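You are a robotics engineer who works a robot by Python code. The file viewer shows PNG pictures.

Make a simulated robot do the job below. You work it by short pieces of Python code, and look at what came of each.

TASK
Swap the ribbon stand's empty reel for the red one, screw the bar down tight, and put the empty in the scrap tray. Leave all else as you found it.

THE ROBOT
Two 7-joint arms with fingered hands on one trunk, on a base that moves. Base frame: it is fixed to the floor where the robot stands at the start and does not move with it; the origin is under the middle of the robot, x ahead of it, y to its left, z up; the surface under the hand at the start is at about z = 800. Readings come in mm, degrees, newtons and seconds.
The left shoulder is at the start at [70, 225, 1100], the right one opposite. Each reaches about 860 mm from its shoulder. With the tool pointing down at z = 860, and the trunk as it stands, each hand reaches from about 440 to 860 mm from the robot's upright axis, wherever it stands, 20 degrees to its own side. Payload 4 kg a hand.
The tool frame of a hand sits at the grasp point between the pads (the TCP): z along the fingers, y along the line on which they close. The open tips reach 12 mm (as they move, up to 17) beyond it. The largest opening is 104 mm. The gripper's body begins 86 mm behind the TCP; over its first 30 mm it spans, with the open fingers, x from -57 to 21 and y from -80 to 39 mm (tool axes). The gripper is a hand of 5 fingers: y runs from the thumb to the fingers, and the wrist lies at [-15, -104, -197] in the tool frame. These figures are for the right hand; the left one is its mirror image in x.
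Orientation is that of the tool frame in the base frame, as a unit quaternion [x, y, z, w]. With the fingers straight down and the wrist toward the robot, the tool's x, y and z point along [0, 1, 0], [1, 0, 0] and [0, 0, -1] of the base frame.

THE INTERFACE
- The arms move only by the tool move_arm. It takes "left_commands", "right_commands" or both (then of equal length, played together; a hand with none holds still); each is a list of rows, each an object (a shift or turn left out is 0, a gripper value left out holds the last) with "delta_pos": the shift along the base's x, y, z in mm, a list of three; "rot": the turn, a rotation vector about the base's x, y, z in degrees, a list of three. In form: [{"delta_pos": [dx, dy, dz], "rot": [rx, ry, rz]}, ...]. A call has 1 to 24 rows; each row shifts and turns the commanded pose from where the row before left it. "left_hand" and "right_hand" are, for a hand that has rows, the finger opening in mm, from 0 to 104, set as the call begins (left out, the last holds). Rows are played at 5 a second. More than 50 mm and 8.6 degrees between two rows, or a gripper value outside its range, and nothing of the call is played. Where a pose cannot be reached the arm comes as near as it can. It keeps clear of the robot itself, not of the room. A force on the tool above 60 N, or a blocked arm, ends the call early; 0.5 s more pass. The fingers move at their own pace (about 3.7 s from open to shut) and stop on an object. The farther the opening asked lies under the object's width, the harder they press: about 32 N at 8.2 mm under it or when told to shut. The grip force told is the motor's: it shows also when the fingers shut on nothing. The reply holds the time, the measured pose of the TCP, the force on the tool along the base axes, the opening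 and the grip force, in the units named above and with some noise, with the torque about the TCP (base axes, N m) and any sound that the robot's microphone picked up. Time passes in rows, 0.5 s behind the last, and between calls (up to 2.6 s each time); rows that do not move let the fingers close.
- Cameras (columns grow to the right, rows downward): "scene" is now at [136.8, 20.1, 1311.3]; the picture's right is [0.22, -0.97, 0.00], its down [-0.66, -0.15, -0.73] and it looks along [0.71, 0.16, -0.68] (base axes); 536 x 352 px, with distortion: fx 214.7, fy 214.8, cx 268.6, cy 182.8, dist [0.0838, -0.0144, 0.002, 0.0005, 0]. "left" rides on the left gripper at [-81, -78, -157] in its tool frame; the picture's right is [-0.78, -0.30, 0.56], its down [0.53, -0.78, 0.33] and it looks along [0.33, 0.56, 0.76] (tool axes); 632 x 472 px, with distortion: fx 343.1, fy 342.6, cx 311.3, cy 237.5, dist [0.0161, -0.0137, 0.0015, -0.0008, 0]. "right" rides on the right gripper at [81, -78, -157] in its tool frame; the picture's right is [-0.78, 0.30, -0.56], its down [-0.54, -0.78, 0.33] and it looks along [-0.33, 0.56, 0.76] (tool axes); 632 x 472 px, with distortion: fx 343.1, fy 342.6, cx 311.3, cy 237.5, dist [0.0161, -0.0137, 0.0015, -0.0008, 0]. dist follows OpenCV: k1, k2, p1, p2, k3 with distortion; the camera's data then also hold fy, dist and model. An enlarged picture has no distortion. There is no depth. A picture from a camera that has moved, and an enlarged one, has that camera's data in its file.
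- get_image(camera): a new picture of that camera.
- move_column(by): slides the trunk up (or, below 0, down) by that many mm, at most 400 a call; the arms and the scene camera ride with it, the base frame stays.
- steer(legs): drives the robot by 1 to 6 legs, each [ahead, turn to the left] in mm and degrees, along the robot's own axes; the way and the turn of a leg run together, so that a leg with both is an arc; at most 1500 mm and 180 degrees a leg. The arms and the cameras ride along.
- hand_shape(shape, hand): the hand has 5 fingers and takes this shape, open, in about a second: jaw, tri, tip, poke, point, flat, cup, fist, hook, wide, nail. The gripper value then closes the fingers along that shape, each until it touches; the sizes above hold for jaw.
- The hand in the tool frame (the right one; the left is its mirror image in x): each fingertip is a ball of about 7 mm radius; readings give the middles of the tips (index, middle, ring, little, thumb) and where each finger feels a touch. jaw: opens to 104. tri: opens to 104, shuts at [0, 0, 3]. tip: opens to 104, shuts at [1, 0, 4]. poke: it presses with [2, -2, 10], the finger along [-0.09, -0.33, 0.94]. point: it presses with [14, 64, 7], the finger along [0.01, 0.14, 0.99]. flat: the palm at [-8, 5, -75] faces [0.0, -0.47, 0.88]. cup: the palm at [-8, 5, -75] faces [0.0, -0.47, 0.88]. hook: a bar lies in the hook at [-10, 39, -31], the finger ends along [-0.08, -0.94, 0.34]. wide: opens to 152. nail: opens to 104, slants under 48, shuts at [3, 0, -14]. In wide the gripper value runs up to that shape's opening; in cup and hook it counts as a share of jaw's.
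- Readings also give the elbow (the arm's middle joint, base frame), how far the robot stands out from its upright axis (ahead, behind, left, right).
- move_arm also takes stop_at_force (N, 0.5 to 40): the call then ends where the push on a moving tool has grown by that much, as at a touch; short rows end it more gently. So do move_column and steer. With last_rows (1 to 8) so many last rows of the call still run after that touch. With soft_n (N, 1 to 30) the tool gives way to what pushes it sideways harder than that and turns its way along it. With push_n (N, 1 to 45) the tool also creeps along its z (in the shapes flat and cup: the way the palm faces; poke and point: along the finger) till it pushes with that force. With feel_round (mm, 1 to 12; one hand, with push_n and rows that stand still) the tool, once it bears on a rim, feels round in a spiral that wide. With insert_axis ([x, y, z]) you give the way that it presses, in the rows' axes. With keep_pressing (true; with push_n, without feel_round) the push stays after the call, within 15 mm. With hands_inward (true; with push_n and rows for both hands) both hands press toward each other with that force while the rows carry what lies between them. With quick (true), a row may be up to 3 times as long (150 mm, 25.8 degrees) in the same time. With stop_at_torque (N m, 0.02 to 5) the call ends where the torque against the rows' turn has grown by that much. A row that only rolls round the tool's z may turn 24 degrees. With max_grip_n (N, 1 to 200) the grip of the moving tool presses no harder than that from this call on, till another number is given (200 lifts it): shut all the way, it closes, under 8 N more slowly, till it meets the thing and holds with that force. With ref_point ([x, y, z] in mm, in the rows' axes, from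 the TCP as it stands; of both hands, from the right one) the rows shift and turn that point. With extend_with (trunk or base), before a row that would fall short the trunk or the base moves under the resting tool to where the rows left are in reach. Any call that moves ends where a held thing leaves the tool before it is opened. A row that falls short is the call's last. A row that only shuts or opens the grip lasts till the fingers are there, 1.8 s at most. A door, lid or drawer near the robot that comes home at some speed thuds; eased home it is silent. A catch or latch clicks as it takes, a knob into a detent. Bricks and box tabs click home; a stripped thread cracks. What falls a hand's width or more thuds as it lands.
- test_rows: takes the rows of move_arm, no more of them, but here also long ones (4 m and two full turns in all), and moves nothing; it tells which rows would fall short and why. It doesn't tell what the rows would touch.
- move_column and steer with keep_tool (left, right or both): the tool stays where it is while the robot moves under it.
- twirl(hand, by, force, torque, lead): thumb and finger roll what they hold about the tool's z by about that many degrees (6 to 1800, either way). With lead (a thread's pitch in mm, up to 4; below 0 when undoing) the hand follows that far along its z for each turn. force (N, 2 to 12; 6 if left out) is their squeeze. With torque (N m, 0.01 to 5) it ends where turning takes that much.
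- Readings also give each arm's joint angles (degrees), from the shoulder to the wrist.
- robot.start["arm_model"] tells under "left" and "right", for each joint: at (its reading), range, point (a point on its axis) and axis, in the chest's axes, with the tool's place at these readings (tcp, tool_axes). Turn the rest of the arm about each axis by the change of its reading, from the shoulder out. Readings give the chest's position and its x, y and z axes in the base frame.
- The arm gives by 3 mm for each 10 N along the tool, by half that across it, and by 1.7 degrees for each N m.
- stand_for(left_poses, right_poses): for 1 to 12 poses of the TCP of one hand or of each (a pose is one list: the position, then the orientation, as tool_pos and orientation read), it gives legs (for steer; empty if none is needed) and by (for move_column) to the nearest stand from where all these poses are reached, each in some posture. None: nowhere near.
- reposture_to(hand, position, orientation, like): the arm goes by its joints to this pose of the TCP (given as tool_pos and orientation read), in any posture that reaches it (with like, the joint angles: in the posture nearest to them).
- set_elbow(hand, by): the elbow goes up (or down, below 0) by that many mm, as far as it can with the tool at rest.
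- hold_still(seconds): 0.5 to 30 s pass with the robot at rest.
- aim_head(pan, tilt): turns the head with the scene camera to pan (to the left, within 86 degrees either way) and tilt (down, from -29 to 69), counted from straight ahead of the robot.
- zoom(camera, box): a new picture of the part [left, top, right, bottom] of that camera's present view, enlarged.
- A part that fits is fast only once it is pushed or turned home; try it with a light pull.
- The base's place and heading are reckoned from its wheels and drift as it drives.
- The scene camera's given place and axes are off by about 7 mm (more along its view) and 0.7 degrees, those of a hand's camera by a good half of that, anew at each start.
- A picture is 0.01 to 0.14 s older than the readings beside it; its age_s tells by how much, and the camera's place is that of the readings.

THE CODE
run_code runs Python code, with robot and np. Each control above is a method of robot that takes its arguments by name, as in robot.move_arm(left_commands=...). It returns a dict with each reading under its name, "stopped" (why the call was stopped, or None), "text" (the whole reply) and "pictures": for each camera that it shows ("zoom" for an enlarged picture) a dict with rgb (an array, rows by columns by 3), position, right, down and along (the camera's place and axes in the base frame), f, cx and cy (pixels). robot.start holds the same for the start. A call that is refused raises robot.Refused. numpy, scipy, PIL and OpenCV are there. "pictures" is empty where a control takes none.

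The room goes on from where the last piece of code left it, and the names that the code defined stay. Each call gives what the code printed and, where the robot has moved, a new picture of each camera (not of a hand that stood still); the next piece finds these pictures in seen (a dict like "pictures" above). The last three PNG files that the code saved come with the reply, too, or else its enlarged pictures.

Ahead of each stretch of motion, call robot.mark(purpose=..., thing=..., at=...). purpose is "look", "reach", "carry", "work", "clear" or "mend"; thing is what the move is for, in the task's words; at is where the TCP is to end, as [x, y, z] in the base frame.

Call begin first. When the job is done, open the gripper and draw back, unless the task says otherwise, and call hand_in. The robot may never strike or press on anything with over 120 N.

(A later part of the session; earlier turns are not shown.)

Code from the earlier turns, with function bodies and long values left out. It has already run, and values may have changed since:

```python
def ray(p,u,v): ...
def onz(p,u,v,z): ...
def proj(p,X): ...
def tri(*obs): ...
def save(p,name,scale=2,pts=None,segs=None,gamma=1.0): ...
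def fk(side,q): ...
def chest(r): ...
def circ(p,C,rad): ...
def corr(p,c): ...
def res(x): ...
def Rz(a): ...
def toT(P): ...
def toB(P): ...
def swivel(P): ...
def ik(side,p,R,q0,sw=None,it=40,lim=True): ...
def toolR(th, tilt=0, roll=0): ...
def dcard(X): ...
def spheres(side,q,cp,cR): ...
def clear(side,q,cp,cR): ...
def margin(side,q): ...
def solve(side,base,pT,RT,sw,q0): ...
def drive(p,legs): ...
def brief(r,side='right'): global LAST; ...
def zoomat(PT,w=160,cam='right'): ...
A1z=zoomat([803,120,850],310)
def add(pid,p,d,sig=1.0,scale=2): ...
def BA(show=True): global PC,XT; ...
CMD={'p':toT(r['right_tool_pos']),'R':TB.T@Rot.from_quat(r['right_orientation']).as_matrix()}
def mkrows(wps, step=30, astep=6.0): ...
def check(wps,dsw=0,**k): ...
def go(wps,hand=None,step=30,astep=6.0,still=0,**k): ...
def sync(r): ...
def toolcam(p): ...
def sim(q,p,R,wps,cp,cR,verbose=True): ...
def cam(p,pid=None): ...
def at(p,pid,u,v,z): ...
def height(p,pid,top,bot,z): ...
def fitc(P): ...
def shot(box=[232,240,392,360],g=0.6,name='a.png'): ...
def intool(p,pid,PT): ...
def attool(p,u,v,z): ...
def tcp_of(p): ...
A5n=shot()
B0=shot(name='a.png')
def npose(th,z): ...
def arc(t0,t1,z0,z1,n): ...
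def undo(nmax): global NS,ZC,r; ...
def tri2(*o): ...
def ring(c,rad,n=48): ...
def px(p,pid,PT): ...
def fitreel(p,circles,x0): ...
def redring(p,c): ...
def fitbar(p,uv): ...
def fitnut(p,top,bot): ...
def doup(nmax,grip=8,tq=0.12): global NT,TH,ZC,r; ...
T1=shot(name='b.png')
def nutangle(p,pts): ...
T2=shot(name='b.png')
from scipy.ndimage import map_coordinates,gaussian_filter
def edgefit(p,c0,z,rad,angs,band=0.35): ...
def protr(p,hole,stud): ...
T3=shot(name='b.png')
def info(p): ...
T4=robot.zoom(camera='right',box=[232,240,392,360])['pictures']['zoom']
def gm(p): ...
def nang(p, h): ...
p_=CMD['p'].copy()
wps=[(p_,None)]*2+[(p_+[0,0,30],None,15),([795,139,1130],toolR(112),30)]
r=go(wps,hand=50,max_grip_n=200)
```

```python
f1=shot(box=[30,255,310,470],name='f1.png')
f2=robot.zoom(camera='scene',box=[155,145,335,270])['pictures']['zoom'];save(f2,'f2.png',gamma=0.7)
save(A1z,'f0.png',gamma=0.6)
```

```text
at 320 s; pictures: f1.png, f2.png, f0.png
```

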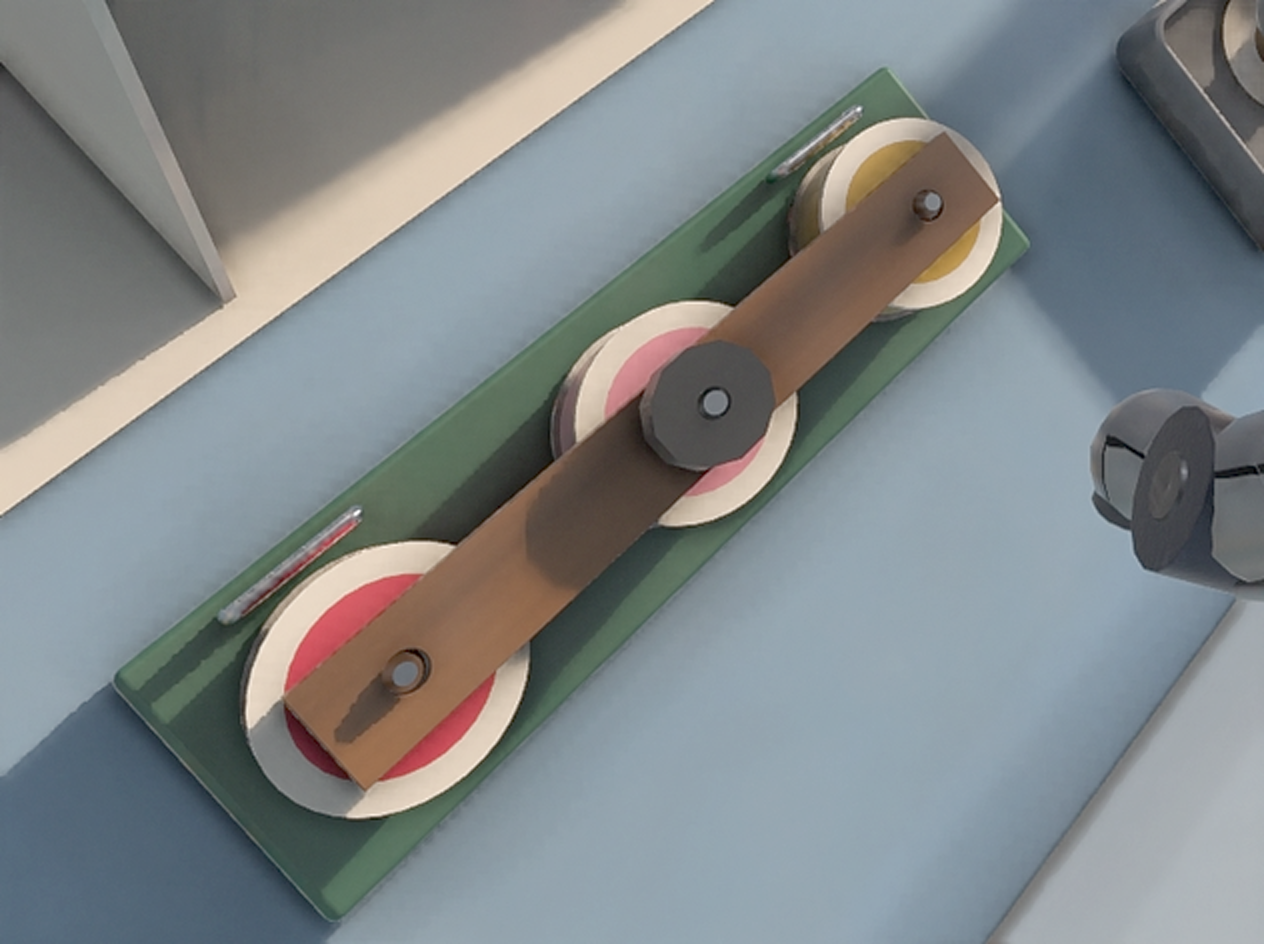

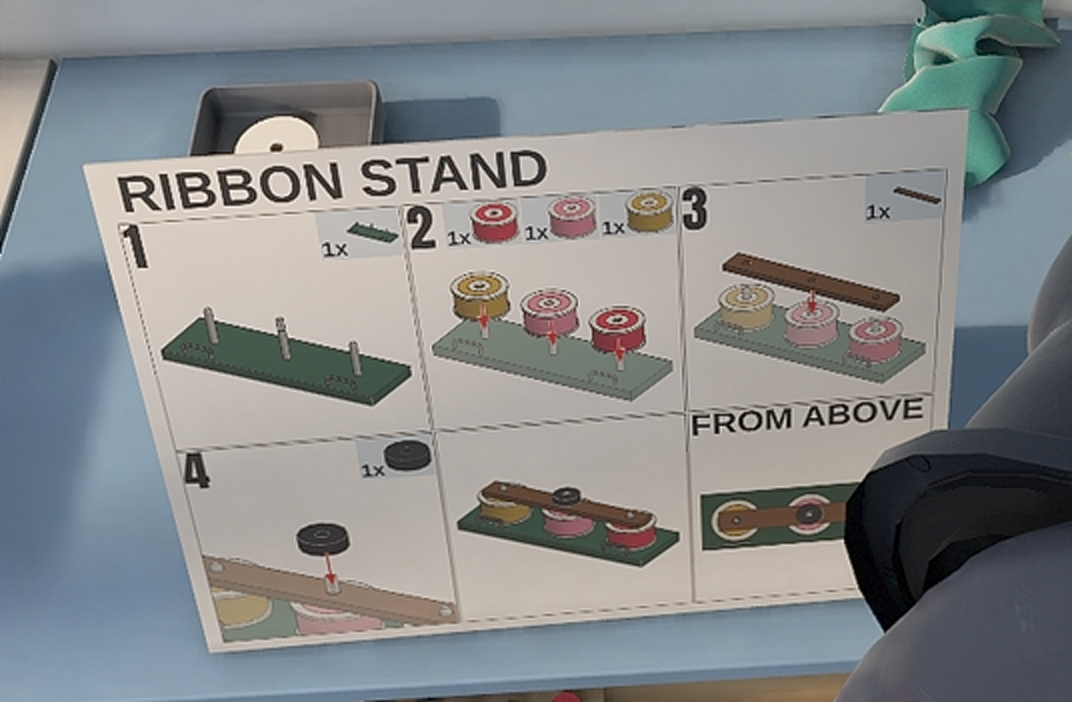

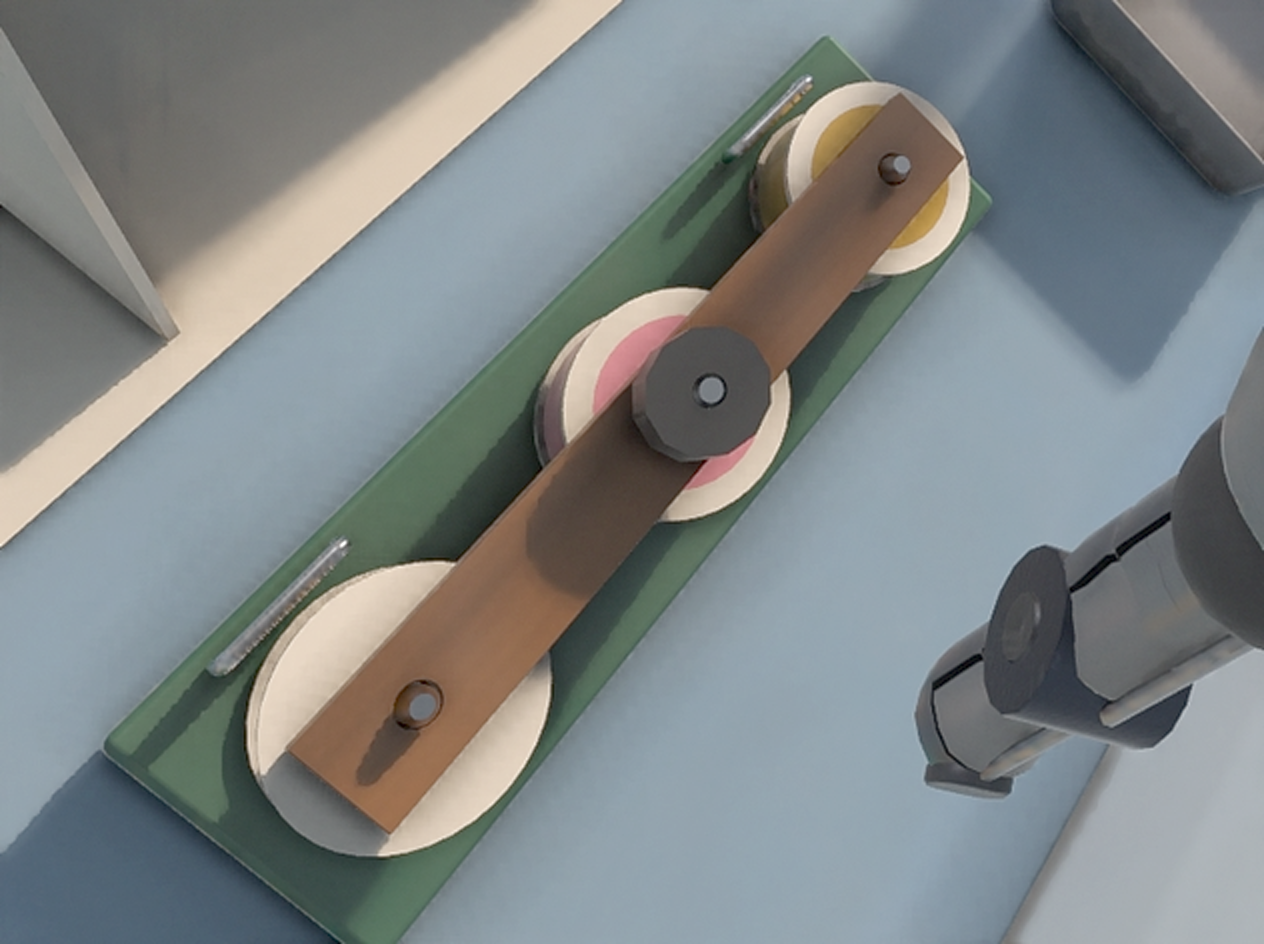

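Request:
hand_in()

```text
Handed in.
```

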